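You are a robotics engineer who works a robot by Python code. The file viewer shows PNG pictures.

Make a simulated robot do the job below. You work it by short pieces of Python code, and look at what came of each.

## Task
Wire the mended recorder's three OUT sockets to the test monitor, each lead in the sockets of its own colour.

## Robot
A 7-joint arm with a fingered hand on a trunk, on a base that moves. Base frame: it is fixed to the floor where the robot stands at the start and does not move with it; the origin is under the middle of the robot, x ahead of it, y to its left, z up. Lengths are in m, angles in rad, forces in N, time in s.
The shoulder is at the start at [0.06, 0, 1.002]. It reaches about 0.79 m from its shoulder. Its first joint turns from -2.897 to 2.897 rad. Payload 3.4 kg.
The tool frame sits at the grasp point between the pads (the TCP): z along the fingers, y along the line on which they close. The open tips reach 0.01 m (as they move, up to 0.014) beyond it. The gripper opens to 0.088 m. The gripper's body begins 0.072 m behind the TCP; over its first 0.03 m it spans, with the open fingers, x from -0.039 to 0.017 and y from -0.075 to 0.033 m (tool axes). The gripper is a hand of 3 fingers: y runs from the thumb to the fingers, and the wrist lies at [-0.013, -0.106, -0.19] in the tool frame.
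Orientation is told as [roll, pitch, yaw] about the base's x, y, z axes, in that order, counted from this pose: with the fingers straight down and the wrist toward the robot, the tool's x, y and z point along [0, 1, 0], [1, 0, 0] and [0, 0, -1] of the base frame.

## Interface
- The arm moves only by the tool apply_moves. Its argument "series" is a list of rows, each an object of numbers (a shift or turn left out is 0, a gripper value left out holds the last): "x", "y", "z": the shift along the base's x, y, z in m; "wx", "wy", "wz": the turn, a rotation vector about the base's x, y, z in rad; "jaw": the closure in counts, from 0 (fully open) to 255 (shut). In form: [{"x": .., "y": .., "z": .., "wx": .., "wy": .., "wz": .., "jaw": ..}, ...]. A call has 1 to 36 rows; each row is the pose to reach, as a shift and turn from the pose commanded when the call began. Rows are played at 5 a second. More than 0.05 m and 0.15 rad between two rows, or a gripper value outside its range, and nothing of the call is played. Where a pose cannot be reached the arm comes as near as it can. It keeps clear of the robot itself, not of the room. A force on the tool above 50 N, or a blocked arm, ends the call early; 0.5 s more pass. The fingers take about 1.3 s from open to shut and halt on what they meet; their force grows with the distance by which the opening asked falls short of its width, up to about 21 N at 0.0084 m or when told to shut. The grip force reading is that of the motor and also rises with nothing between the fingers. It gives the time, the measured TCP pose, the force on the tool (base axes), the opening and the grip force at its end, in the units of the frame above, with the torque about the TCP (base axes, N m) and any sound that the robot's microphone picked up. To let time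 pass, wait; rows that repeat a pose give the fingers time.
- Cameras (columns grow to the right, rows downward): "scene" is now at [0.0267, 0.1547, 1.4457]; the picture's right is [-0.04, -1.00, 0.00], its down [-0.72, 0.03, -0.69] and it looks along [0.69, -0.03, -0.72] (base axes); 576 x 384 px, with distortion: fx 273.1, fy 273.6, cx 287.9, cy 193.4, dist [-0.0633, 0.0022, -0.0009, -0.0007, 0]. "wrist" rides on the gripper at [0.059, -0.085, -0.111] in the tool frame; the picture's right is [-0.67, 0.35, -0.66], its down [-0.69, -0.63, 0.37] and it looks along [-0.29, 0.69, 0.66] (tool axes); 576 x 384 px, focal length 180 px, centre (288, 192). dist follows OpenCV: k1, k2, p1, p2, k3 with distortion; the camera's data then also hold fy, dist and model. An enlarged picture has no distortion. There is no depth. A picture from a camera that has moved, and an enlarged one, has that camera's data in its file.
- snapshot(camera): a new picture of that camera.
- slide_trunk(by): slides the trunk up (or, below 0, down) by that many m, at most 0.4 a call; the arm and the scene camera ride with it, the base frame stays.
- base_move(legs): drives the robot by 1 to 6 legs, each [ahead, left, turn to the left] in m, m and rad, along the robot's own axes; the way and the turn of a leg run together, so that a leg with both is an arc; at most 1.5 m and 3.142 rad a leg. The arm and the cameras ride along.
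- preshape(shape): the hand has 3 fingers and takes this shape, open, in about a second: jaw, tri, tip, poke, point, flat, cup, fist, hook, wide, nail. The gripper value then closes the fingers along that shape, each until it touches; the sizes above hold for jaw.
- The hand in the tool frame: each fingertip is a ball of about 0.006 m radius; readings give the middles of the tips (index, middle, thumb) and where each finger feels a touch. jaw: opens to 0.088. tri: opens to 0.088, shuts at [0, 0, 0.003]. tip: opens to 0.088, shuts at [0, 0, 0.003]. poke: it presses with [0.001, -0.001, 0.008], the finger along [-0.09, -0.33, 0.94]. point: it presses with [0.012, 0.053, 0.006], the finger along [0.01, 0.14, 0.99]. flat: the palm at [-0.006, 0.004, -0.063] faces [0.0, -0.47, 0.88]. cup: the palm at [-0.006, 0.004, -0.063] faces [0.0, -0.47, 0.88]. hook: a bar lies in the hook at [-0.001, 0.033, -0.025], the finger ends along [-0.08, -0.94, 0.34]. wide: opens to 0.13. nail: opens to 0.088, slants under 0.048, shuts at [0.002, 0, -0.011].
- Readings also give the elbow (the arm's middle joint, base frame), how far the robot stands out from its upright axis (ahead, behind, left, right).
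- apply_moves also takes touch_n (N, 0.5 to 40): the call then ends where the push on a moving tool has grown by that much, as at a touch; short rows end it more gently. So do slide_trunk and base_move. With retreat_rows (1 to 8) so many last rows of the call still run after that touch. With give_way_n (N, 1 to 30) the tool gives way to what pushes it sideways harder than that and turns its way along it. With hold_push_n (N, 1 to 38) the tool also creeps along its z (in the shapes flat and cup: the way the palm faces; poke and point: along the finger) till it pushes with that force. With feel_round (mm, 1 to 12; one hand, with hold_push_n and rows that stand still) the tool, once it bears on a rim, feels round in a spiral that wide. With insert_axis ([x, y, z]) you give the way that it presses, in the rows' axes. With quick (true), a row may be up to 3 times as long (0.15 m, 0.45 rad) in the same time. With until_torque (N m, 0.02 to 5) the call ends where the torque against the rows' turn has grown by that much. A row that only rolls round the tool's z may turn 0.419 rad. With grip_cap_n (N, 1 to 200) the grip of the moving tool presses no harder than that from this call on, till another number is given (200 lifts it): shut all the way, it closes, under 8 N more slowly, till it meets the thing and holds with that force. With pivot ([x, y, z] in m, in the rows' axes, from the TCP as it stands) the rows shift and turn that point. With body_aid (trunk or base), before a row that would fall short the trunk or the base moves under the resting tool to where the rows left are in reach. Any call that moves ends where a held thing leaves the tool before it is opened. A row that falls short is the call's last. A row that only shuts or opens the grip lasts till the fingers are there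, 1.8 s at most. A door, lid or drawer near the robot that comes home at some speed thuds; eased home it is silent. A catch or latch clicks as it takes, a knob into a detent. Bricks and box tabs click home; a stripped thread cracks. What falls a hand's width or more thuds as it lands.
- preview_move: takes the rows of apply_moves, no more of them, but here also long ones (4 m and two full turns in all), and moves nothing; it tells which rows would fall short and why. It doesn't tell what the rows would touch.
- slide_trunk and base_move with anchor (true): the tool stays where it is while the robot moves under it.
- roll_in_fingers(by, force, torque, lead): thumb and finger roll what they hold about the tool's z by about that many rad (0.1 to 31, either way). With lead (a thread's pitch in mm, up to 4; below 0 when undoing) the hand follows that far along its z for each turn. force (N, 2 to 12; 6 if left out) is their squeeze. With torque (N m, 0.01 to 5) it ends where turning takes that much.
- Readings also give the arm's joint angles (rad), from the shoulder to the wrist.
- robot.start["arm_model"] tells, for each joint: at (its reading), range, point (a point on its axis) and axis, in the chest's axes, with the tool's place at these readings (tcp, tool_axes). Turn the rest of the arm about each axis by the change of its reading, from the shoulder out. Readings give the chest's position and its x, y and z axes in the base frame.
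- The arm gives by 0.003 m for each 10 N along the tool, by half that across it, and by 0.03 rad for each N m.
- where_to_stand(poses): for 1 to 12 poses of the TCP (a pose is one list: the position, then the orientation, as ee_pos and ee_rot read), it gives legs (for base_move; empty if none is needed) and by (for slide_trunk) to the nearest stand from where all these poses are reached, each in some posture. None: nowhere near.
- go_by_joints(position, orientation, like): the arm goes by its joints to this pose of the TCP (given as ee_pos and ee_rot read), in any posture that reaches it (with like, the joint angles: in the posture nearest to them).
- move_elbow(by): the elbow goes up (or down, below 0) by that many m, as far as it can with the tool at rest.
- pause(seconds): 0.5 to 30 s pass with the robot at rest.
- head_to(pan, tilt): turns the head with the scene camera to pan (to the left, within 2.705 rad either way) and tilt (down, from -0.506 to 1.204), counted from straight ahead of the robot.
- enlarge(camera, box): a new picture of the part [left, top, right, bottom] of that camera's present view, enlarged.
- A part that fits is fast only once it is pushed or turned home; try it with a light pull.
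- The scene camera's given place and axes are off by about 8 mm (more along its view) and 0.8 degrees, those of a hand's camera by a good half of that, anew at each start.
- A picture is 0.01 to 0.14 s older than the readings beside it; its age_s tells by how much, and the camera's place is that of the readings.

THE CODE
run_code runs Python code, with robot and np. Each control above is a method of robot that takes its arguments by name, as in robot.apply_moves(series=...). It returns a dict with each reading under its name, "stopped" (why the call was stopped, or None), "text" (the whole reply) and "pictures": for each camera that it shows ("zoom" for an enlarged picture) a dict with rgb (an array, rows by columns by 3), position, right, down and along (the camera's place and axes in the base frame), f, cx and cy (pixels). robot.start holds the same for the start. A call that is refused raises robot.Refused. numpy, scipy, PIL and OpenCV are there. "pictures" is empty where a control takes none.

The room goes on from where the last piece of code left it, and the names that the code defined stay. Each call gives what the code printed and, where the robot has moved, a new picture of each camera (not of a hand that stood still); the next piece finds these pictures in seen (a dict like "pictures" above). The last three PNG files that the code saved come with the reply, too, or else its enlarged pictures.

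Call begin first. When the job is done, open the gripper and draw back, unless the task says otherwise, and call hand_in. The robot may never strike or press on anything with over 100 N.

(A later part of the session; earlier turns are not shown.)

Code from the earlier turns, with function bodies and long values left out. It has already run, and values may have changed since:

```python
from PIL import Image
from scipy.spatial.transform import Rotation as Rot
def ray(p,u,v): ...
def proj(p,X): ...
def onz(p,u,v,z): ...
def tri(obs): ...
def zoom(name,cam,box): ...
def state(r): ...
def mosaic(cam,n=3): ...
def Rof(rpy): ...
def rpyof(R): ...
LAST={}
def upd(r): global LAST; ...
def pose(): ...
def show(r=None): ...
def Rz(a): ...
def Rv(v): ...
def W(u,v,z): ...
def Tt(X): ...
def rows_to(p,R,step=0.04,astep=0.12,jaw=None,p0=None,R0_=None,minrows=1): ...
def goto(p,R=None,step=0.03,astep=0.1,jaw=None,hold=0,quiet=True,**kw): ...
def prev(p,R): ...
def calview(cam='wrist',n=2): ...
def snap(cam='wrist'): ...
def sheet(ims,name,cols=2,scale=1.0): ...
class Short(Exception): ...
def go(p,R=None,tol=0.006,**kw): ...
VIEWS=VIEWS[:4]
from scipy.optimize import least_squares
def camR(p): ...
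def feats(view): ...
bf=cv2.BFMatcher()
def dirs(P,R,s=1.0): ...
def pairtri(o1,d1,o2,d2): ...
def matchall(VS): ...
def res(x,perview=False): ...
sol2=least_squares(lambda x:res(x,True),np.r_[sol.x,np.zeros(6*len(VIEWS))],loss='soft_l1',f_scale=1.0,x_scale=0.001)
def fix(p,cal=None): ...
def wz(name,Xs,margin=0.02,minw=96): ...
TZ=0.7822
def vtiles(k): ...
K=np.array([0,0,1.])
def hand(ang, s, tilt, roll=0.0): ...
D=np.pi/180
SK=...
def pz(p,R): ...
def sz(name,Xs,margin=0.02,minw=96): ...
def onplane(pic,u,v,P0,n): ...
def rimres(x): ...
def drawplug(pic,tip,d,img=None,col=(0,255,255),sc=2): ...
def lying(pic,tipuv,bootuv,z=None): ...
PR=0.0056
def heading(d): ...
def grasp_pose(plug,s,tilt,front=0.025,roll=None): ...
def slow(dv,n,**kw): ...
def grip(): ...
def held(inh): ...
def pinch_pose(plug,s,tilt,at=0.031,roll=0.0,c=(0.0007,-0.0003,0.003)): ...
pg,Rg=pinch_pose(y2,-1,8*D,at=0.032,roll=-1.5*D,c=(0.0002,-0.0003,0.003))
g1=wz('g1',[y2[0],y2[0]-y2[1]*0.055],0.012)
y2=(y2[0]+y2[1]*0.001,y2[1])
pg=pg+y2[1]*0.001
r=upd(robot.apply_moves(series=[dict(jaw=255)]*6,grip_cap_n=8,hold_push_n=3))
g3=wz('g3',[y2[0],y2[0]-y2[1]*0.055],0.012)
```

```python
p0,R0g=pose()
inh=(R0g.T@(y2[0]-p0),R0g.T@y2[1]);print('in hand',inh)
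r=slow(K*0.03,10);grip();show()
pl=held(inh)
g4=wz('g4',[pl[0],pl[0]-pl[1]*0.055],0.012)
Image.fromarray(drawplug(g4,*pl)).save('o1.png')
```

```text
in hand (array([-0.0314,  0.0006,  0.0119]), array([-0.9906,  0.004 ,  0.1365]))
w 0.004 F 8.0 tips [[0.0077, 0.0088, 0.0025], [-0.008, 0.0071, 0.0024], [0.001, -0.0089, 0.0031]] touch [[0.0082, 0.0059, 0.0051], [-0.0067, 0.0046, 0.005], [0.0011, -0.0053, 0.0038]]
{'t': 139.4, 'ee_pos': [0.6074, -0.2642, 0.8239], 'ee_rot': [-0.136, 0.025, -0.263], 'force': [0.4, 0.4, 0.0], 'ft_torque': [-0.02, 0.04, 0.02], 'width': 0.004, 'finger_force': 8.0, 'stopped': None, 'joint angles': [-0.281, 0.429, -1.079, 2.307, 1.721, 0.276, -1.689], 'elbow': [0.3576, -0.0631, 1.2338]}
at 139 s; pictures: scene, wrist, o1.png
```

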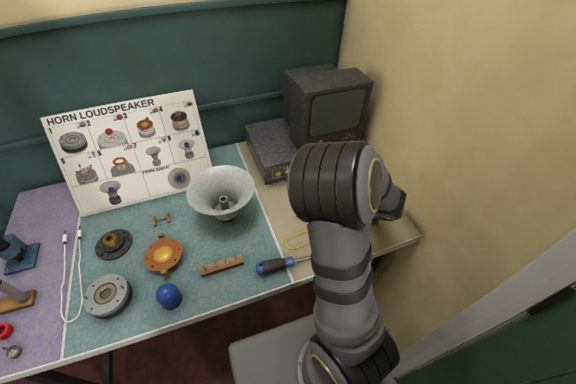

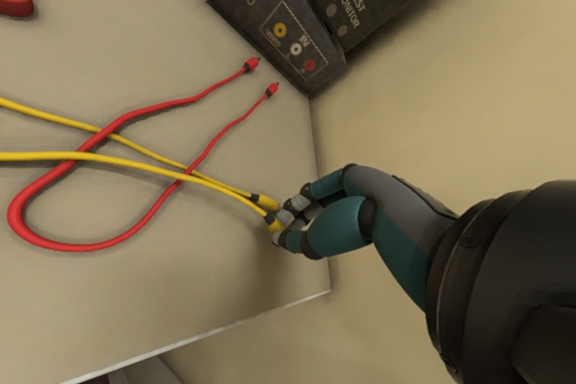

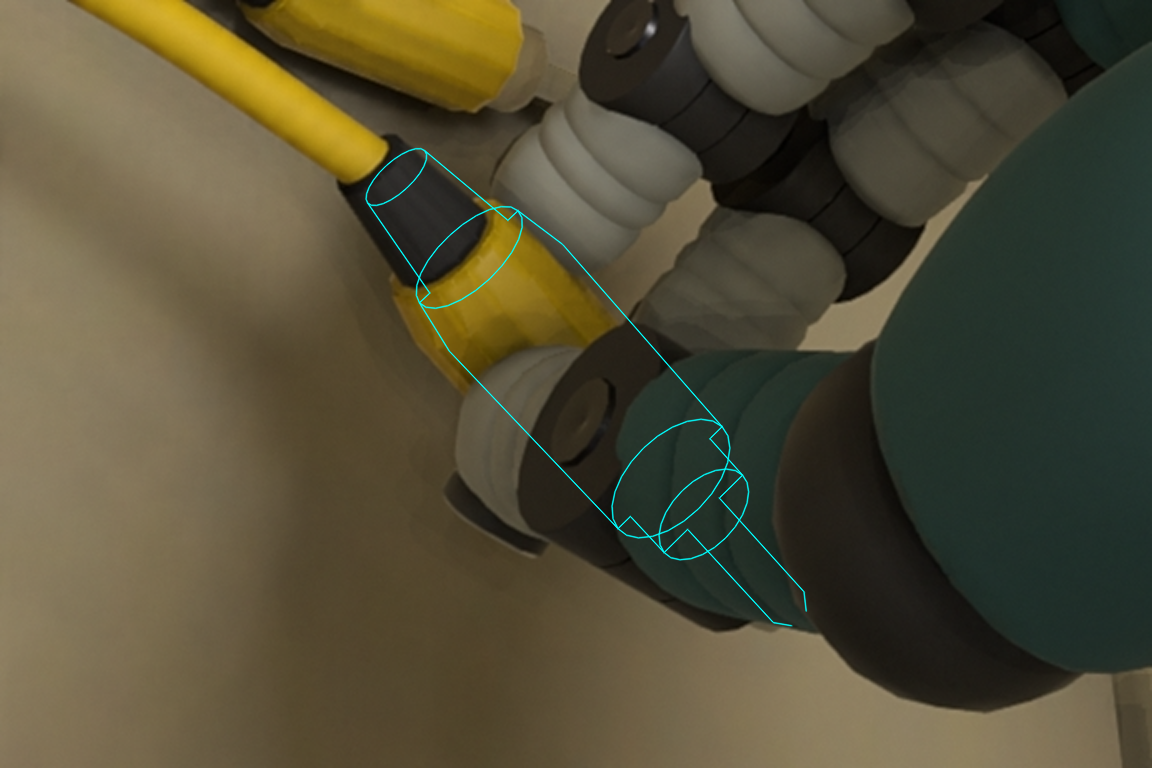

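```python
ims=[g4]
for k in range(3):
    r=upd(robot.pause(seconds=3));grip()
    ims.append(wz('g5',[pl[0],pl[0]-pl[1]*0.055],0.012))
sheet([drawplug(i,*pl,sc=1) for i in ims],'s.png')
```

```text
w 0.0002 F 7.7 tips [[0.0081, 0.0031, 0.0044], [-0.0068, 0.0019, 0.0036], [0.0002, -0.0026, 0.0028]] touch None
w 0.0002 F 7.7 tips [[0.0081, 0.0031, 0.0044], [-0.0068, 0.0019, 0.0036], [0.0002, -0.0026, 0.0028]] touch None
w 0.0002 F 7.8 tips [[0.0081, 0.0031, 0.0044], [-0.0068, 0.0019, 0.0036], [0.0002, -0.0026, 0.0028]] touch None
at 149 s; pictures: scene, wrist, s.png
```

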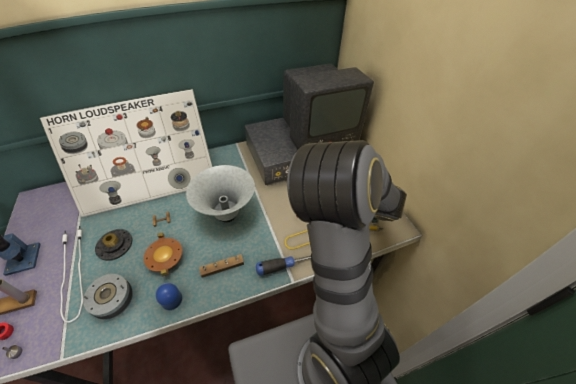

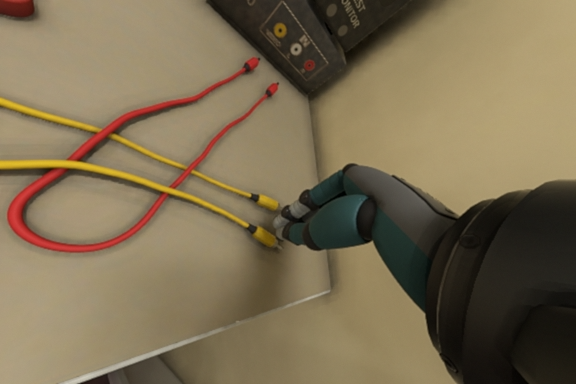

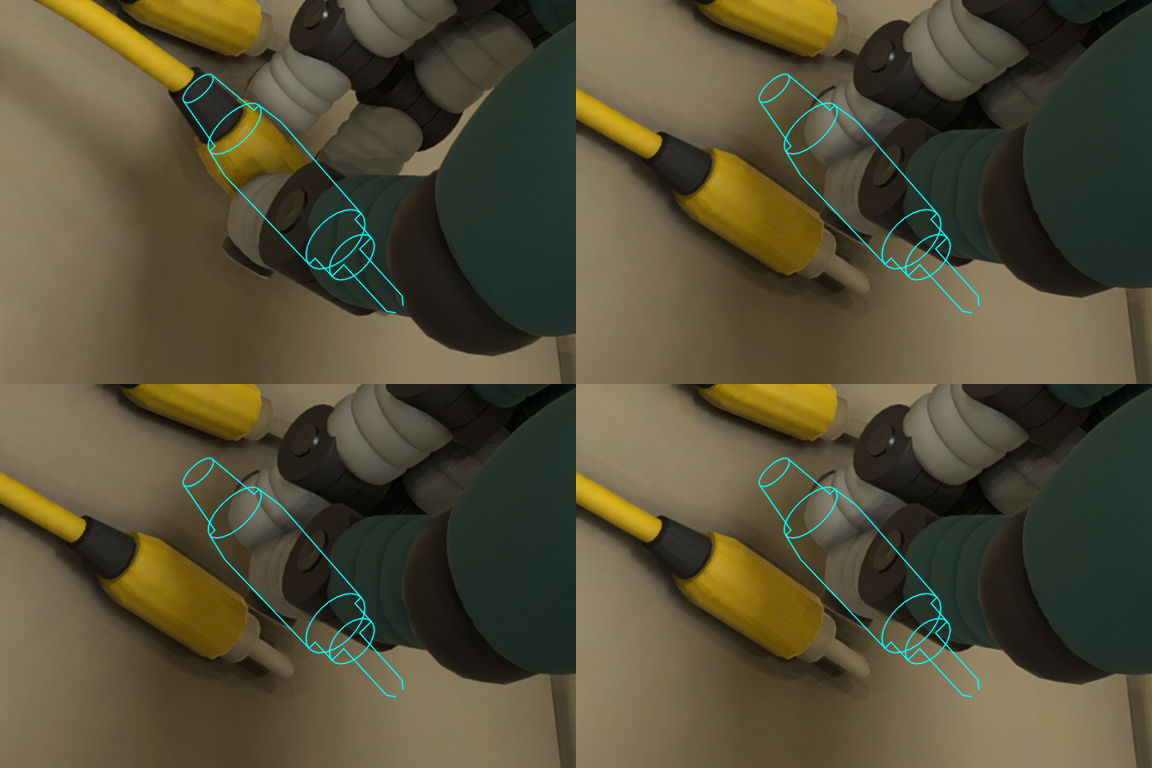

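```python
r=slow(K*0.03,4)
r=upd(robot.preshape(shape='nail'));r=upd(robot.apply_moves(series=[dict(jaw=193)]*2));grip()
y2=lying(ims[-1],(293,289),(82,146),TZ+PR)
NC=(0.002,-0.0003,-0.0113)
pg,Rg=pinch_pose(y2,-1,0*D,at=0.030,roll=0,c=NC)
pz(pg,Rg)
go(pg+K*0.05,Rg,hold=2);show()
g1=wz('g1',[y2[0],y2[0]-y2[1]*0.055],0.012)
Image.fromarray(drawplug(g1,*y2)).save('o1.png')
```

```text
w 0.0222 F 0.1 tips [[0.0016, 0.017, -0.0099], [-0.0082, -0.0024, -0.0388], [0.0016, -0.0172, -0.0118]] touch None
tip [ 0.4632 -0.4916  0.7878] len 0.0515 heading -114.4
wrist [ 0.3732 -0.4343  0.9684] cam [ 0.4221 -0.3774  0.8894]
every row is in reach
fingertips at the last pose, as now bent (base frame): [[0.625, -0.271, 0.789], [0.605, -0.279, 0.817], [0.591, -0.269, 0.79]]
{'t': 155.9, 'ee_pos': [0.608, -0.272, 0.8271], 'ee_rot': [0.003, -0.005, -0.073], 'force': [-0.3, -0.5, -0.1], 'ft_torque': [-0.01, 0.02, 0.0], 'width': 0.0223, 'finger_force': 0.1, 'stopped': None, 'joint angles': [-0.059, 0.459, -1.038, 2.253, 1.66, 0.614, -1.827], 'elbow': [0.3691, -0.0884, 1.2273]}
at 156 s; pictures: scene, wrist, o1.png
```

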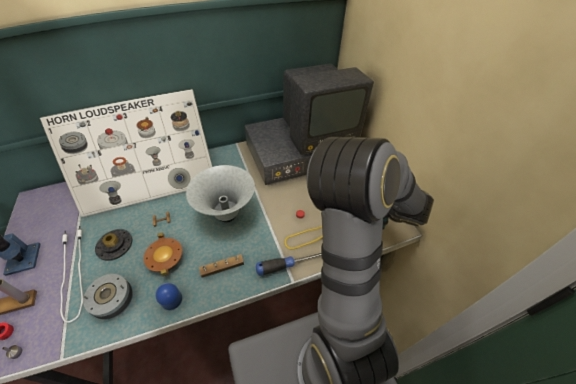

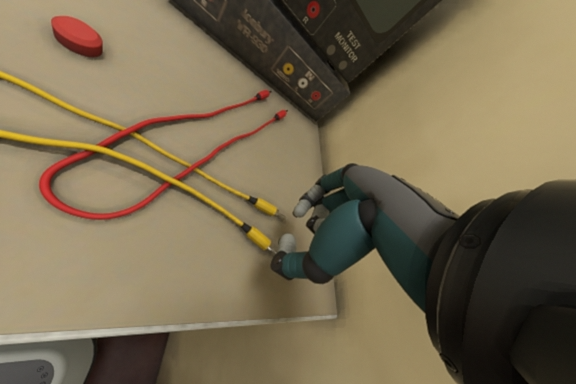

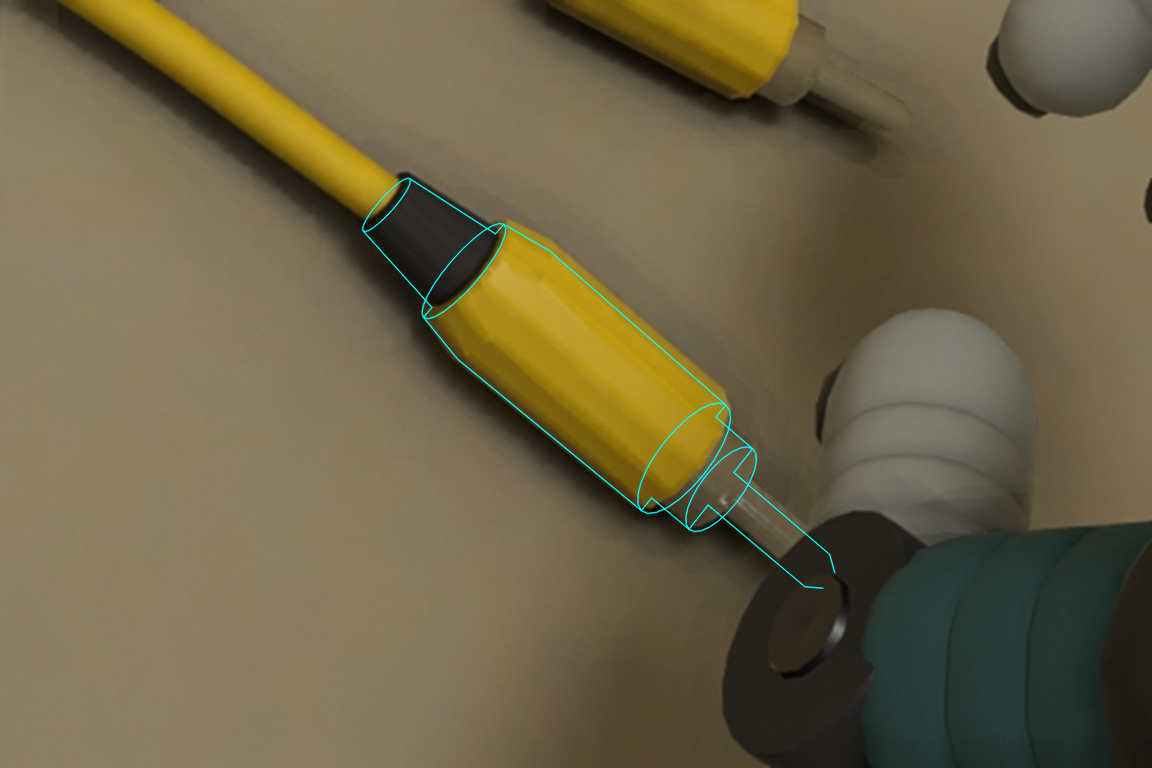

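```python
go(pg+K*0.015,Rg,hold=2,step=0.015);go(pg+K*0.006,Rg,hold=2)
r=slow(-K*0.011,12,touch_n=3);print('dz to plan',Tt(pose()[0]-pg),r.get('touch'),r['force'],r['stopped'])
r=upd(robot.apply_moves(series=[dict(jaw=193)]*4,hold_push_n=3));print(Tt(pose()[0]-pg),r['force']);grip()
r=upd(robot.apply_moves(series=[dict(jaw=255)]*6,grip_cap_n=5,hold_push_n=3));print(Tt(pose()[0]-pg),r['force']);grip()
g3=wz('g3',[y2[0],y2[0]-y2[1]*0.055],0.012)
Image.fromarray(drawplug(g3,*y2)).save('o1.png')
```

```text
dz to plan [ 0.0004 -0.0017  0.0008] [[0.001, 0.032, -0.0128], None, None] [-1.2, -0.5, 1.6] stopped in row 7: the force on the tool changed by as much as was asked; the commanded pose now lies on the row's line, as far along as the tool got
[ 0.0013  0.0004 -0.0006] [0.2, -0.3, 1.1]
w 0.0221 F 0.1 tips [[0.0017, 0.017, -0.0098], [-0.0082, -0.0024, -0.0388], [0.0016, -0.0172, -0.0118]] touch [[0.0049, 0.0138, -0.0036], None, None]
[ 0.0001  0.0003 -0.002 ] [0.5, -0.4, 3.8]
w 0.007 F 5.4 tips [[0.0024, 0.0068, -0.0107], [-0.007, -0.0027, -0.0473], [0.0016, -0.0119, -0.012]] touch [[0.0037, 0.0055, -0.0083], None, [0.0022, -0.0062, -0.012]]
at 163 s; pictures: scene, wrist, o1.png
```

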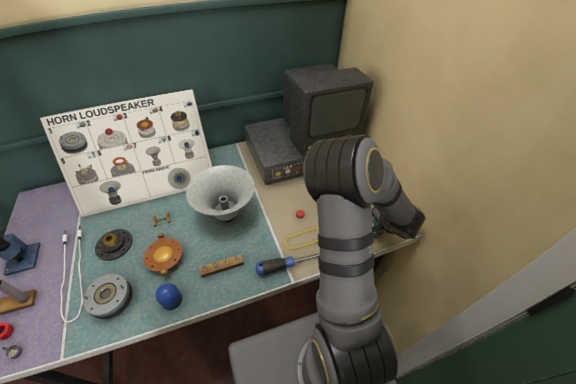

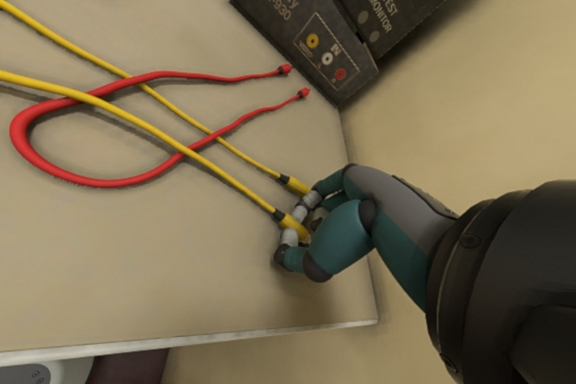

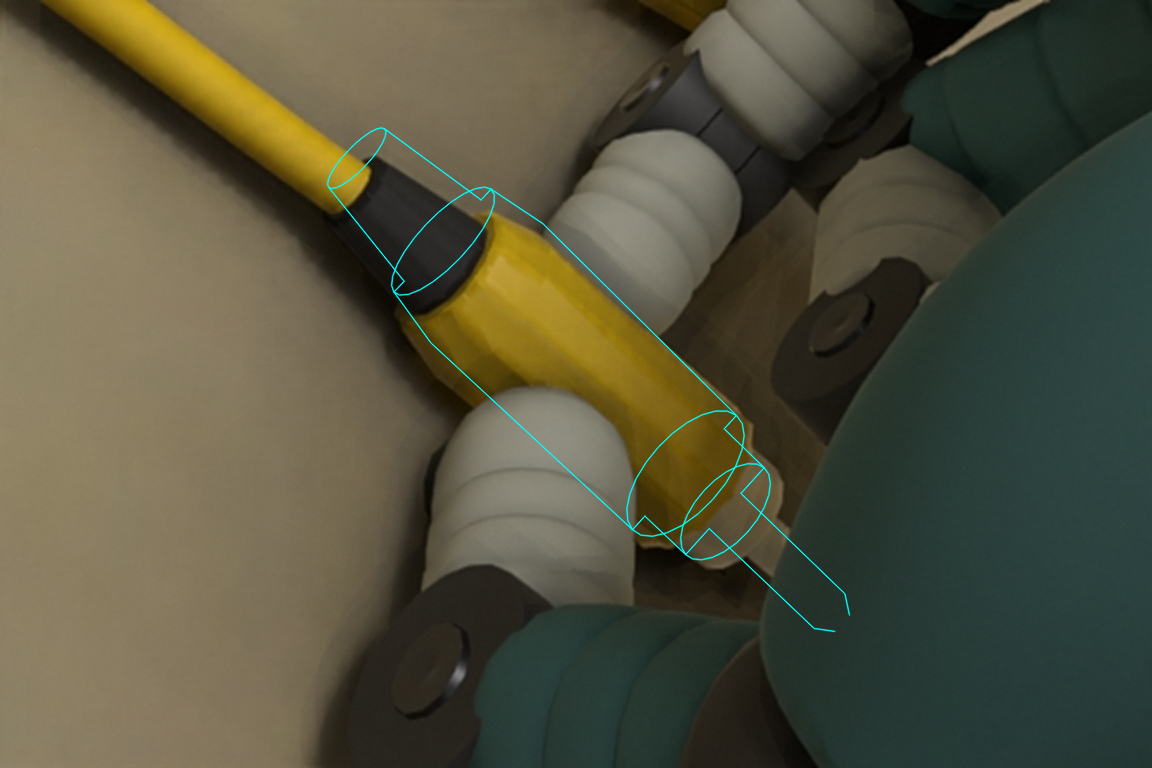

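```python
p0,R0g=pose()
inh=(R0g.T@(y2[0]+y2[1]*0.0025-p0),R0g.T@y2[1]);print('in hand',inh)
r=slow(K*0.014,3);grip();show()
pl=held(inh);ims=[wz('g5',[pl[0],pl[0]-pl[1]*0.055],0.012)]
r=upd(robot.pause(seconds=8));grip();ims.append(wz('g5',[pl[0],pl[0]-pl[1]*0.055],0.012))
r=upd(robot.apply_moves(series=[dict(jaw=255)]*5,grip_cap_n=9));grip();ims.append(wz('g5',[pl[0],pl[0]-pl[1]*0.055],0.012))
r=upd(robot.pause(seconds=8));grip();ims.append(wz('g5',[pl[0],pl[0]-pl[1]*0.055],0.012))
sheet([drawplug(i,*pl,sc=1) for i in ims],'s.png')
```

```text
in hand (array([-0.0308, -0.0004, -0.0116]), array([-1.    , -0.0042, -0.006 ]))
w 0.0064 F 4.6 tips [[0.0023, 0.0078, -0.0106], [-0.007, -0.0027, -0.0473], [0.0016, -0.0119, -0.012]] touch [[0.0019, 0.0039, -0.0107], None, [0.0025, -0.007, -0.0122]]
{'t': 164.6, 'ee_pos': [0.6078, -0.2706, 0.7912], 'ee_rot': [0.005, 0.002, -0.066], 'force': [0.8, 0.8, -0.4], 'ft_torque': [0.04, 0.0, 0.01], 'width': 0.0064, 'finger_force': 4.6, 'stopped': None, 'joint angles': [0.026, 0.593, -0.941, 2.246, 1.855, 0.674, -1.979], 'elbow': [0.3993, -0.0863, 1.2062]}
w 0.0063 F 5.2 tips [[0.0017, 0.0086, -0.0099], [-0.007, -0.0021, -0.0481], [0.0016, -0.0119, -0.012]] touch [[0.0027, 0.0043, -0.0103], None, [0.0023, -0.0068, -0.0116]]
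w 0.0057 F 9.4 tips [[0.003, 0.0063, -0.01], [-0.007, -0.0018, -0.0483], [0.0021, -0.0112, -0.0124]] touch [[0.0031, 0.0041, -0.0102], None, [0.0017, -0.0069, -0.012]]
w 0.0057 F 8.9 tips [[0.003, 0.0063, -0.01], [-0.007, -0.0018, -0.0483], [0.0021, -0.0112, -0.0124]] touch [[0.003, 0.0036, -0.011], None, [0.0015, -0.0078, -0.0121]]
at 182 s; pictures: scene, wrist, s.png
```

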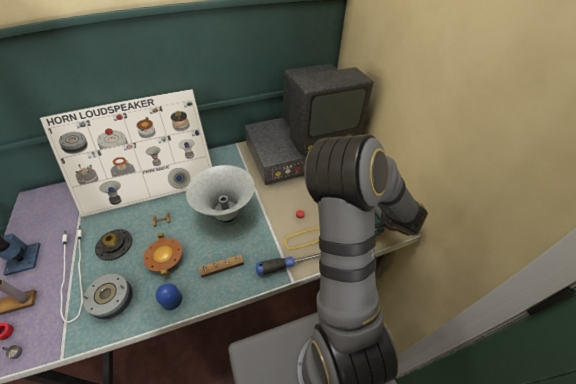

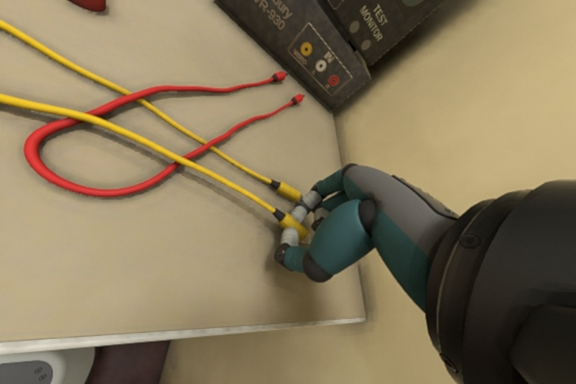

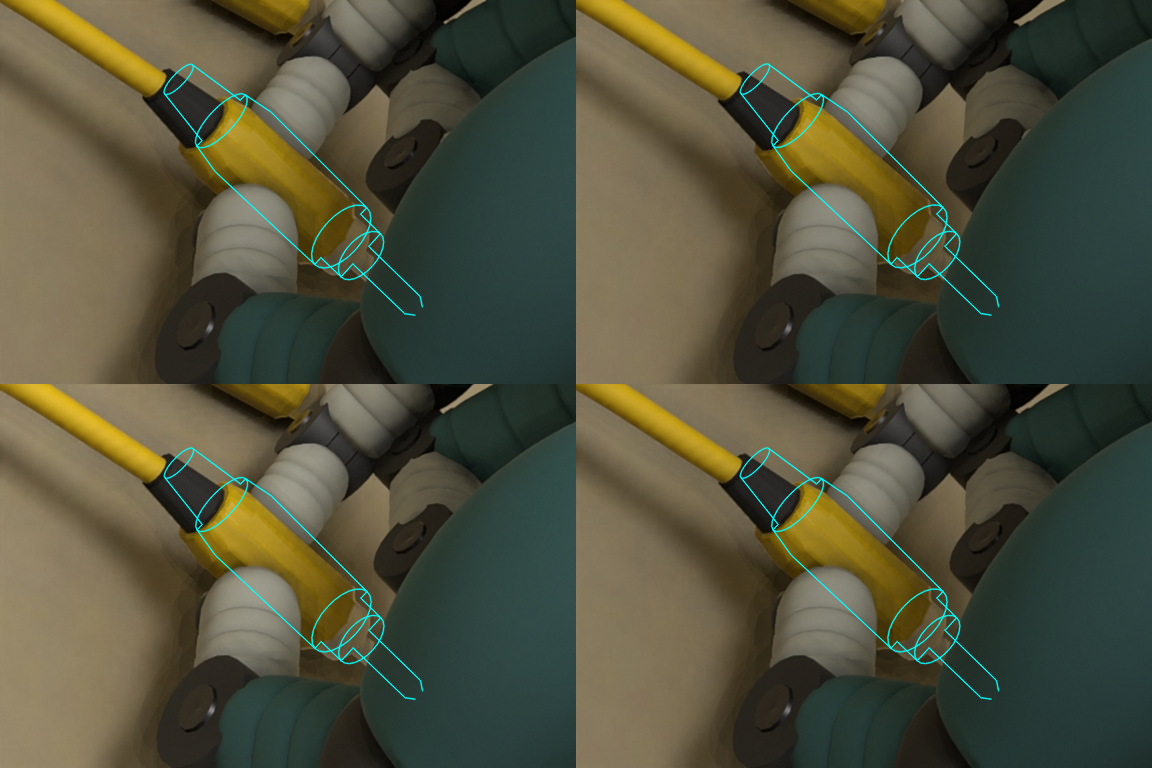

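```python
PC=np.array([0.0025,-0.002,-0.011])
def at(pt,R): return pt-R@PC
def both(name):
    a=snap('scene');b=snap('wrist');return [a,b]
ims=[]
for pt,R in [(W(0.50,-0.44,0.87),hand(-105*D,-1,0)),(W(0.57,-0.38,0.94),hand(-60*D,-1,0,-10*D)),(W(0.64,-0.30,0.94),hand(-15*D,-1,0,-25*D))]:
    t=prev(at(pt,R),R)
    if 'every row' not in t: print(t);break
    go(at(pt,R),R,step=0.015,astep=0.07);show();grip();ims+=both('x')
sheet(ims,'s.png')
```

```text
{'t': 183.3, 'ee_pos': [0.625, -0.2401, 0.8567], 'ee_rot': [-0.002, -0.002, 0.093], 'force': [0.4, -0.2, -0.6], 'ft_torque': [-0.02, 0.0, -0.01], 'width': 0.0058, 'finger_force': 8.8, 'stopped': None, 'joint angles': [-0.147, 0.367, -1.061, 2.199, 1.419, 0.628, -1.698], 'elbow': [0.3472, -0.0882, 1.2384]}
w 0.0058 F 8.8 tips [[0.0032, 0.0064, -0.0115], [-0.007, -0.0018, -0.0483], [0.0021, -0.0112, -0.0124]] touch [[0.0024, 0.0038, -0.0105], None, [0.0024, -0.0068, -0.0124]]
{'t': 186.3, 'ee_pos': [0.6667, -0.1609, 0.9309], 'ee_rot': [-0.005, 0.174, 0.88], 'force': [-1.5, 0.4, 0.2], 'ft_torque': [0.02, -0.04, 0.03], 'width': 0.0058, 'finger_force': 8.8, 'stopped': None, 'joint angles': [-0.161, 0.494, -0.988, 1.7, 0.949, 1.182, -1.662], 'elbow': [0.3711, -0.0719, 1.2233]}
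w 0.0058 F 8.8 tips [[0.0032, 0.0064, -0.0115], [-0.007, -0.0018, -0.0483], [0.0021, -0.0112, -0.0124]] touch [[0.0039, 0.0039, -0.0102], None, [0.0023, -0.0068, -0.0122]]
{'t': 189.2, 'ee_pos': [0.7089, -0.0597, 0.9275], 'ee_rot': [0.003, 0.438, 1.665], 'force': [0.2, 0.0, -0.7], 'ft_torque': [-0.01, 0.0, 0.0], 'width': 0.0058, 'finger_force': 8.4, 'stopped': None, 'joint angles': [-0.211, 0.757, -0.813, 1.218, 0.733, 1.443, -1.895], 'elbow': [0.4136, -0.03, 1.1782]}
w 0.0058 F 8.4 tips [[0.0032, 0.0064, -0.0115], [-0.007, -0.0018, -0.0483], [0.0021, -0.0112, -0.0124]] touch [[0.0033, 0.0048, -0.0104], None, [0.0023, -0.0071, -0.0123]]
at 189 s; pictures: scene, wrist, s.png
```

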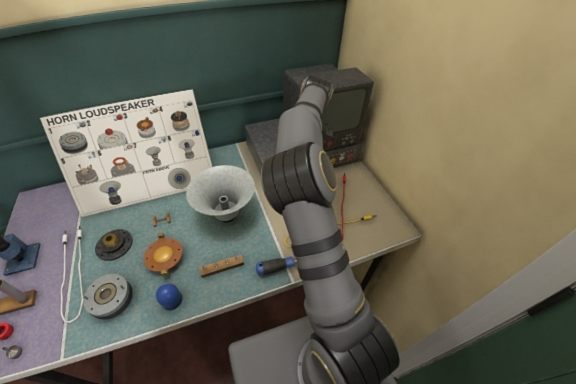

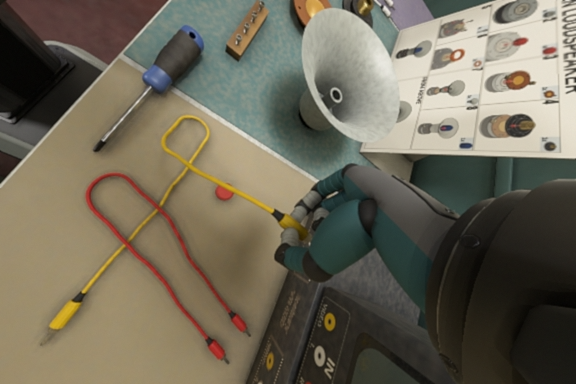

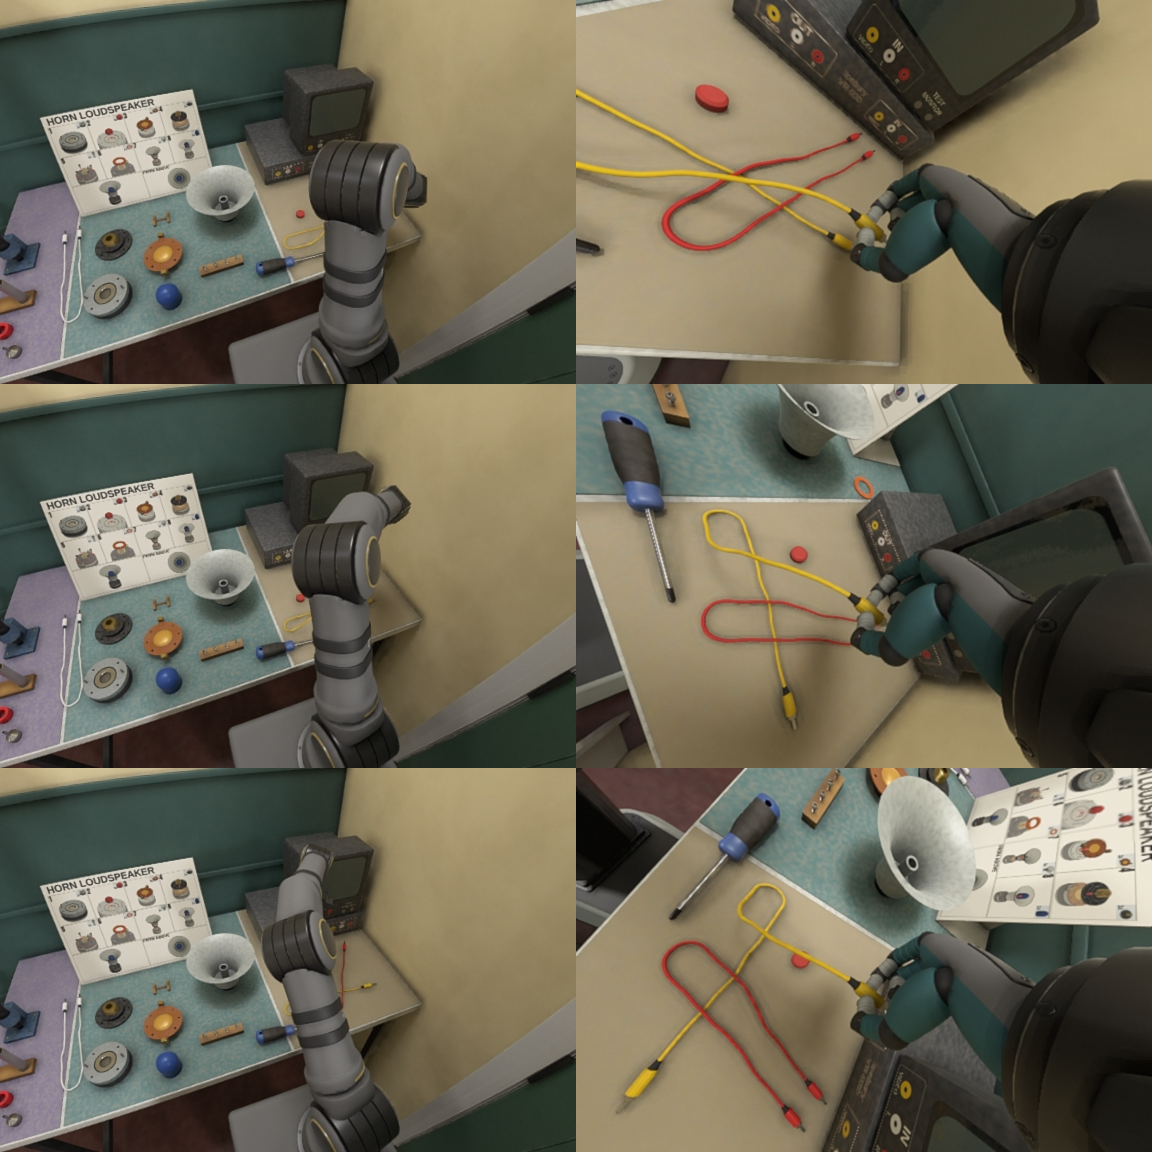

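```python
r=upd(robot.move_elbow(by=0.1));show();grip()
R=hand(0,-1,0,-25*D);pt=W(0.66,-0.26,0.87);pz(at(pt,R),R)
go(at(pt,R),R,step=0.012,astep=0.06,hold=2);show();grip()
inh=(np.array([-0.0295,-0.002,-0.011]),np.array([-1.,0,0]))
pl=held(inh)
g5=wz('g5',[pl[0],pl[0]-pl[1]*0.055],0.012);s5=sz('s5',[pl[0],pl[0]-pl[1]*0.055],0.02)
Image.fromarray(drawplug(g5,*pl)).save('o1.png');Image.fromarray(drawplug(s5,*pl)).save('o2.png')
```

```text
{'t': 190.3, 'ee_pos': [0.709, -0.0596, 0.9278], 'ee_rot': [0.001, 0.439, 1.664], 'force': [0.5, 0.4, -1.1], 'ft_torque': [-0.01, 0.01, -0.03], 'width': 0.0058, 'finger_force': 9.1, 'stopped': None, 'joint angles': [0.023, 0.651, -0.396, 1.218, 0.454, 1.356, -1.763], 'elbow': [0.417, -0.0674, 1.1899]}
w 0.0058 F 9.1 tips [[0.0032, 0.0064, -0.0115], [-0.007, -0.0018, -0.0483], [0.0021, -0.0112, -0.0124]] touch [[0.0029, 0.004, -0.011], None, [0.0017, -0.0071, -0.0121]]
wrist [ 0.6755 -0.2786  1.0762] cam [ 0.6035 -0.293   0.9957]
every row is in reach
fingertips at the last pose, as now bent (base frame): [[0.706, -0.007, 0.867], [0.713, 0.004, 0.905], [0.712, -0.021, 0.876]]
{'t': 192.2, 'ee_pos': [0.7143, -0.0146, 0.859], 'ee_rot': [0.005, 0.434, 1.923], 'force': [-0.1, 0.9, -0.4], 'ft_torque': [0.01, 0.0, 0.01], 'width': 0.0058, 'finger_force': 8.9, 'stopped': None, 'joint angles': [-0.005, 0.777, -0.3, 1.222, 0.44, 1.248, -1.941], 'elbow': [0.4362, -0.0511, 1.1645]}
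w 0.0058 F 8.9 tips [[0.0032, 0.0064, -0.0115], [-0.007, -0.0018, -0.0483], [0.0021, -0.0112, -0.0124]] touch [[0.0027, 0.0037, -0.0115], None, [0.0026, -0.0066, -0.0122]]
at 192 s; pictures: scene, wrist, o1.png, o2.png
```

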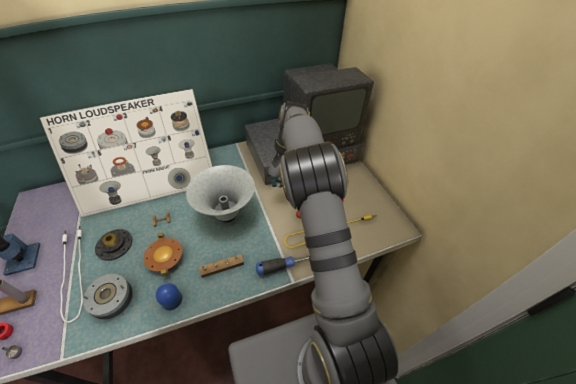

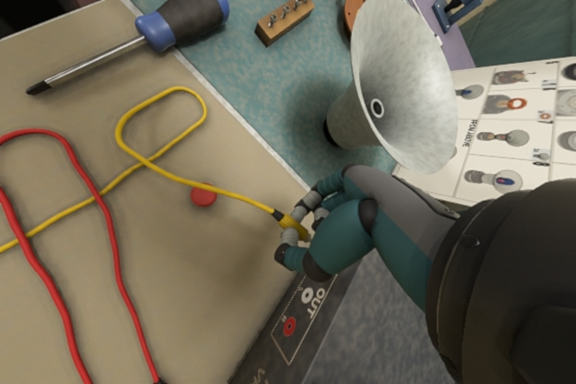

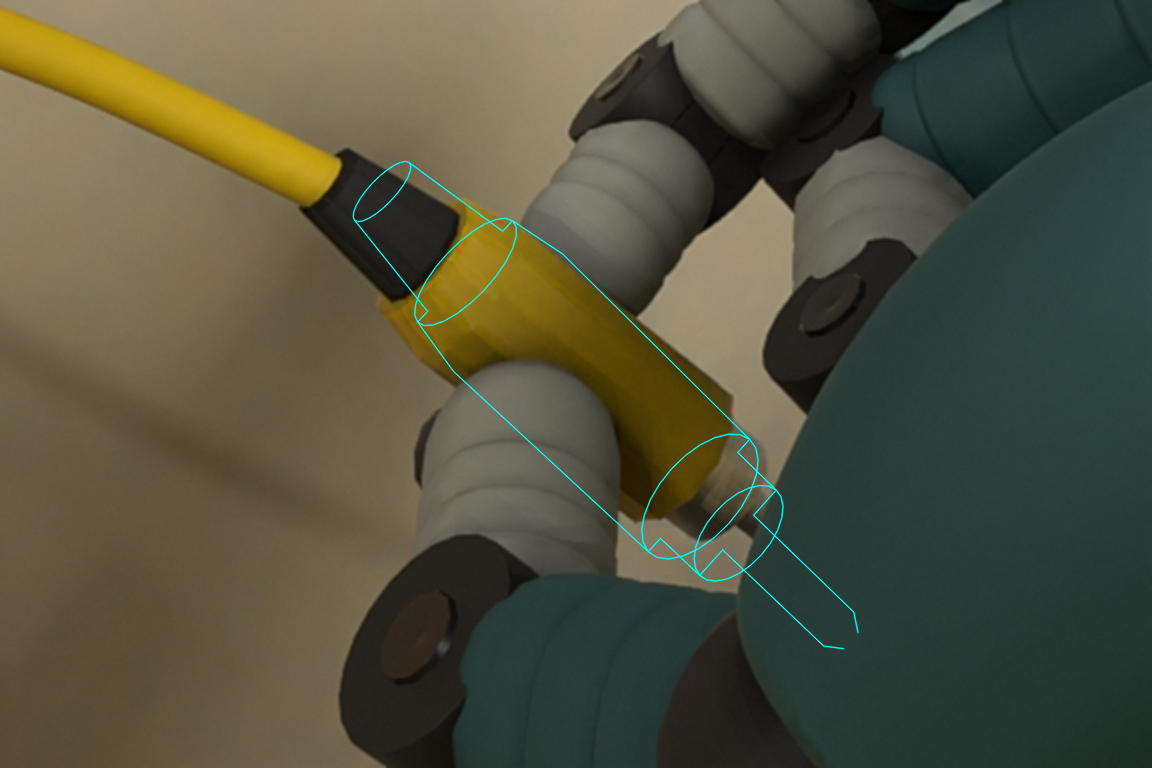

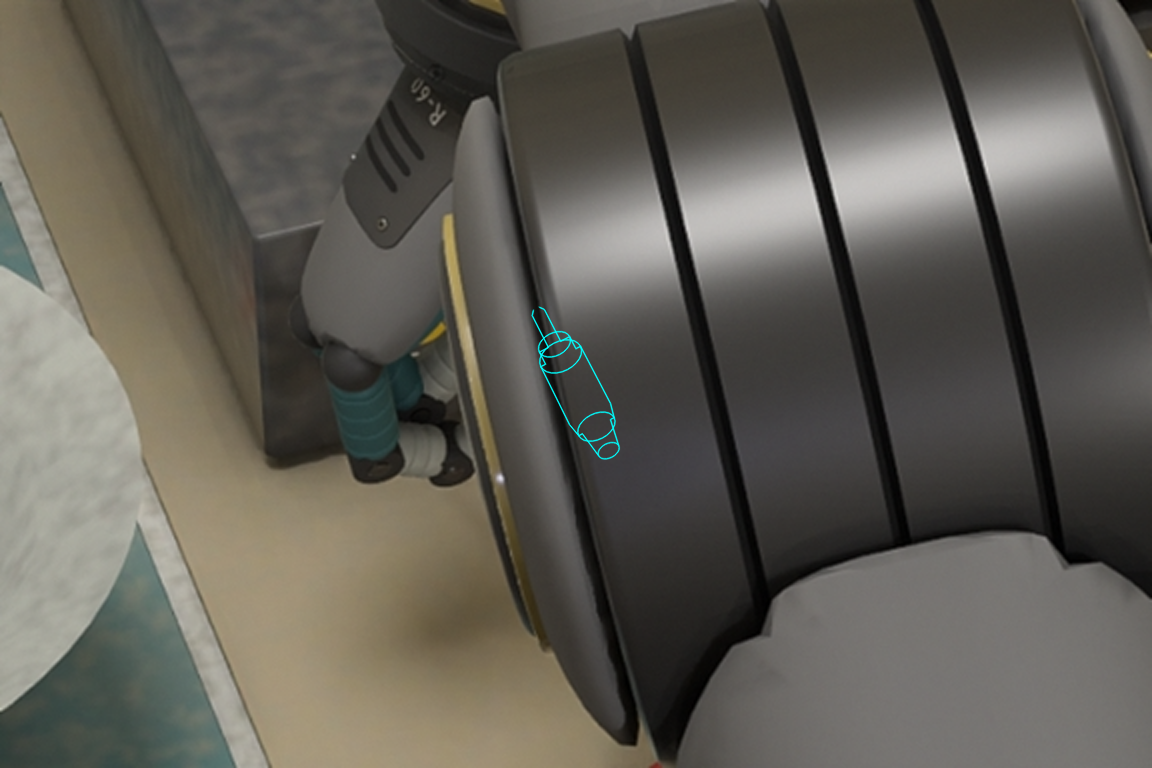

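```python
r=upd(robot.move_elbow(by=0.1));print(r['text']);print(Tt(LAST['elbow']))
r=upd(robot.move_elbow(by=0.1));print(LAST['joint angles'],Tt(LAST['elbow']))
```

```text
t: 192.8
ee_pos: [0.7143, -0.0147, 0.8592]
ee_rot: [0.003, 0.434, 1.923]
force: [0.3, 0.6, -0.9]
ft_torque: [0.01, 0.0, 0.01]
width: 0.0058
finger_force: 9.5
shape: nail
fingertips: [[0.0032, 0.0064, -0.0115], [-0.007, -0.0018, -0.0483], [0.0021, -0.0112, -0.0124]]
touch: [[0.003, 0.0034, -0.0109], -, [0.002, -0.007, -0.0123]]
joint angles: [-0.005, 0.775, -0.3, 1.222, 0.44, 1.248, -1.941]
elbow: [0.4362, -0.0511, 1.1645]
out of reach, approached as far as the arm can: row 1
trunk travel left (down, up): [-0.476, 0.114]
robot x, y, heading: [0.1772, -0.1375, 0.355]
stands out: [0.6, 0.279, 0.271, 0.279]
chest position: [0.181, -0.1353, 1.0022]
chest axes: [[0.9367, 0.3501, -0.0001], [-0.3501, 0.9367, -0.0004], [-0.0001, 0.0004, 1.0]]
head pan, tilt: [-0.349, 0.848]
stops so far: 1
[ 0.391  -0.1999  1.1645]
[-0.005, 0.775, -0.3, 1.222, 0.44, 1.248, -1.941] [ 0.391  -0.1999  1.1645]
at 193 s; pictures: scene, wrist
```

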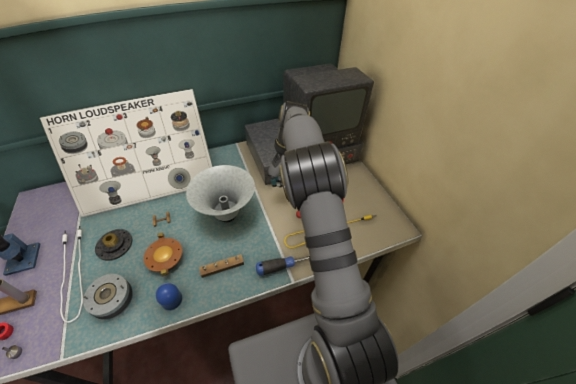

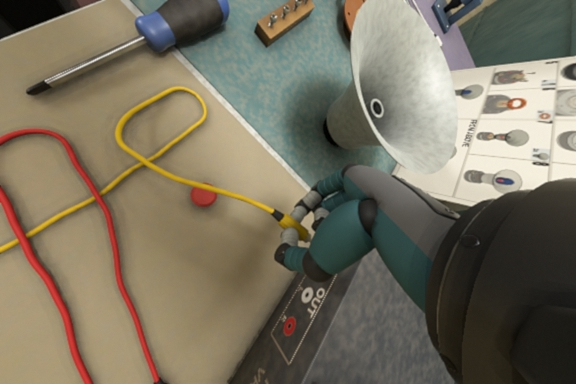

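```python
AM=robot.start['arm_model']
def fk(q,chest=None):
    cp=np.array(LAST['chest position']) if chest is None else chest[0]
    cR=np.array(LAST['chest axes']).T if chest is None else chest[1]
    R=np.eye(3);t=np.zeros(3);pts=[];axs=[]
    for i in range(7):
        a=np.array(AM['axis'][i]);p=np.array(AM['point'][i])
        pts.append(cp+cR@(R@p+t));axs.append(cR@R@a)
        Ri=Rv(a/np.linalg.norm(a)*(q[i]-AM['at'][i]));t=R@(p-Ri@p)+t;R=R@Ri
    return cp+cR@(R@np.array(AM['tcp'])+t),cR@R@np.array(AM['tool_axes']).T,np.array(pts),np.array(axs)
def jac(q,chest=None):
    p,R,pts,axs=fk(q,chest);return np.vstack([np.cross(axs,p-pts).T,axs.T])
def ik(q,p,R,chest=None,n=30):
    q=np.array(q,float)
    for _ in range(n):
        pc,Rc,_,_=fk(q,chest);e=np.r_[p-pc,Rot.from_matrix(R@Rc.T).as_rotvec()]
        if np.linalg.norm(e)<1e-5: break
        J=jac(q,chest);dq=J.T@np.linalg.solve(J@J.T+1e-4*np.eye(6),e);q+=dq*min(1,0.3/np.abs(dq).max())
    return q
q=np.array(LAST['joint angles']);print(fk(q)[0]-pose()[0],Tt(fk(q)[2][3]))
def swivel(q,dv):
    p,R,pts,_=fk(q);v0=Tt(pts[3])[1];q=q.copy()
    for _ in range(400):
        nv=np.linalg.svd(jac(q))[2][-1]
        s=np.sign(Tt(fk(q+1e-3*nv)[2][3])[1]-Tt(fk(q)[2][3])[1])*np.sign(dv)
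        q=ik(q+0.02*s*nv,p,R)
        if abs(Tt(fk(q)[2][3])[1]-v0)>=abs(dv): break
    return q
for dv in(-0.03,-0.06,-0.09):
    q2=swivel(q,dv);print(dv,q2,Tt(fk(q2)[2][3]),fk((q+q2)/2)[0]-fk(q)[0])
```

```text
[-0.     -0.0006  0.0009] [ 0.3888 -0.1989  1.1654]
-0.03 [ 0.2025  0.7556  0.0342  1.2221  0.1989  1.2093 -1.817 ] [ 0.3828 -0.2296  1.1683] [-0.0016 -0.0006 -0.0029]
-0.06 [ 0.3984  0.7822  0.3515  1.2222 -0.0371  1.1997 -1.6912] [ 0.3781 -0.259   1.1643] [-0.0064 -0.0014 -0.0109]
-0.09 [ 0.582   0.8579  0.6727  1.2222 -0.2976  1.2215 -1.5534] [ 0.3743 -0.2899  1.1523] [-0.0158 -0.001  -0.0247]
at 193 s; pictures: none, as the robot has not moved
```

```python
def elbow_side(dv,n):
    p,R=pose()
    for k in range(n):
        q2=swivel(np.array(LAST['joint angles']),dv)
        r=upd(robot.go_by_joints(position=p.tolist(),orientation=rpyof(R).tolist(),like=q2.tolist()))
        if r['stopped']: print(r['text']);raise Short()
    print(LAST['joint angles'],Tt(LAST['elbow']),pose()[0]-p)
elbow_side(-0.03,3);grip()
pl=held(inh)
g5=wz('g5',[pl[0],pl[0]-pl[1]*0.055],0.012);s5=sz('s5',[pl[0],pl[0]-pl[1]*0.055],0.02)
Image.fromarray(drawplug(s5,*pl)).save('o2.png')
```

```text
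[0.552, 0.855, 0.63, 1.208, -0.267, 1.225, -1.567] [ 0.3757 -0.2842  1.1524] [0.0002 0.0006 0.0003]
w 0.0058 F 9.6 tips [[0.0032, 0.0064, -0.0115], [-0.007, -0.0018, -0.0483], [0.0021, -0.0112, -0.0124]] touch [[0.0025, 0.0036, -0.0108], None, [0.0023, -0.0072, -0.0118]]
at 197 s; pictures: scene, wrist, o2.png
```

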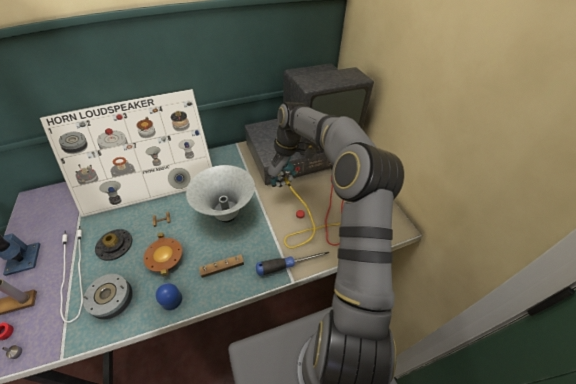

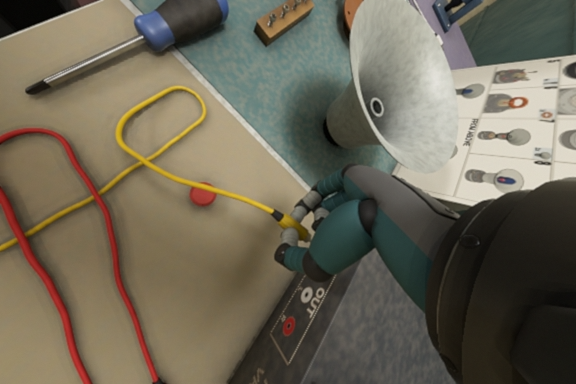

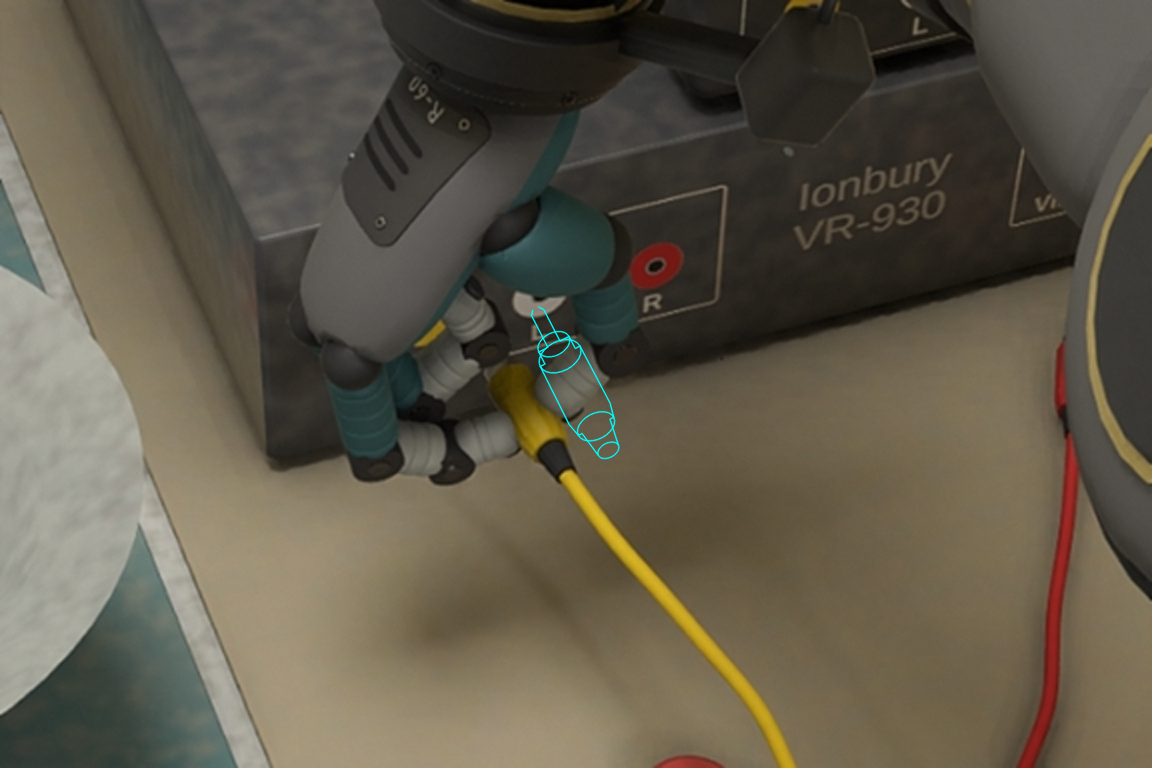

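```python
SV=dict(cam='scene',tiles=[robot.enlarge(camera='scene',box=[x,y,x+144,y+96])['pictures']['zoom'] for x in(30,140,250) for y in(70,150,230)])
feats(SV)
x=sol2.x
def wpose(k):
    v=VIEWS[k];y=x[7+6*k:13+6*k]
    return v['o']+v['R']@x[3:6]+y[3:],Rv(y[:3])@v['R']@Rv(x[:3])
tr={}
for k,v in enumerate(VIEWS):
    o,R=wpose(k)
    for a,b in bf.knnMatch(SV['D'],v['D'],k=2):
        if a.distance<0.78*b.distance: tr.setdefault(a.queryIdx,[]).append((o,dirs(v['P'][[a.trainIdx]],R,1+x[6])[0]))
X3=[];U2=[]
for i,rs in tr.items():
    if len(rs)<2: continue
    Am=sum(np.eye(3)-np.outer(d,d) for o,d in rs)
    if np.linalg.eigvalsh(Am)[0]<0.04: continue
    X=np.linalg.solve(Am,sum((np.eye(3)-np.outer(d,d))@o for o,d in rs))
    if max(np.linalg.norm(np.cross(X-o,d)) for o,d in rs)<0.0007: X3.append(X);U2.append(SV['P'][i])
X3=np.array(X3);U2=np.array(U2);print(len(X3),Tt(X3.min(0)),Tt(X3.max(0)))
def rs_(y):
    R=SV['R']@Rv(y[:3]);o=SV['o']+SV['R']@y[3:6];c=(X3-o)@R
    return np.r_[((c[:,:2]/c[:,2:]-U2*(1+y[6]))/0.001).ravel(),y[6]/0.0005]
s=least_squares(rs_,np.zeros(7),loss='soft_l1',x_scale=0.001);s=least_squares(rs_,s.x,loss='cauchy',x_scale=0.001)
CALS=s.x;print(CALS,np.median(np.abs(rs_(s.x))))
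s5f=fix(s5,CALS)
print(proj(s5f,SK['orr'])*2,proj(s5f,SK['ow'])*2)
Image.fromarray(drawplug(s5f,*pl)).save('o2.png')
```

```text
490 [ 0.3027 -0.3667  0.7793] [1.11   0.1143 1.1432]
[    0.2353    -0.381      0.0415  2375.8007  1537.2105 -5890.3155
    -0.9999] 0.002882060086226939
[905.9291 229.2799] [743.0699 278.654 ]
at 197 s; pictures: o2.png
```

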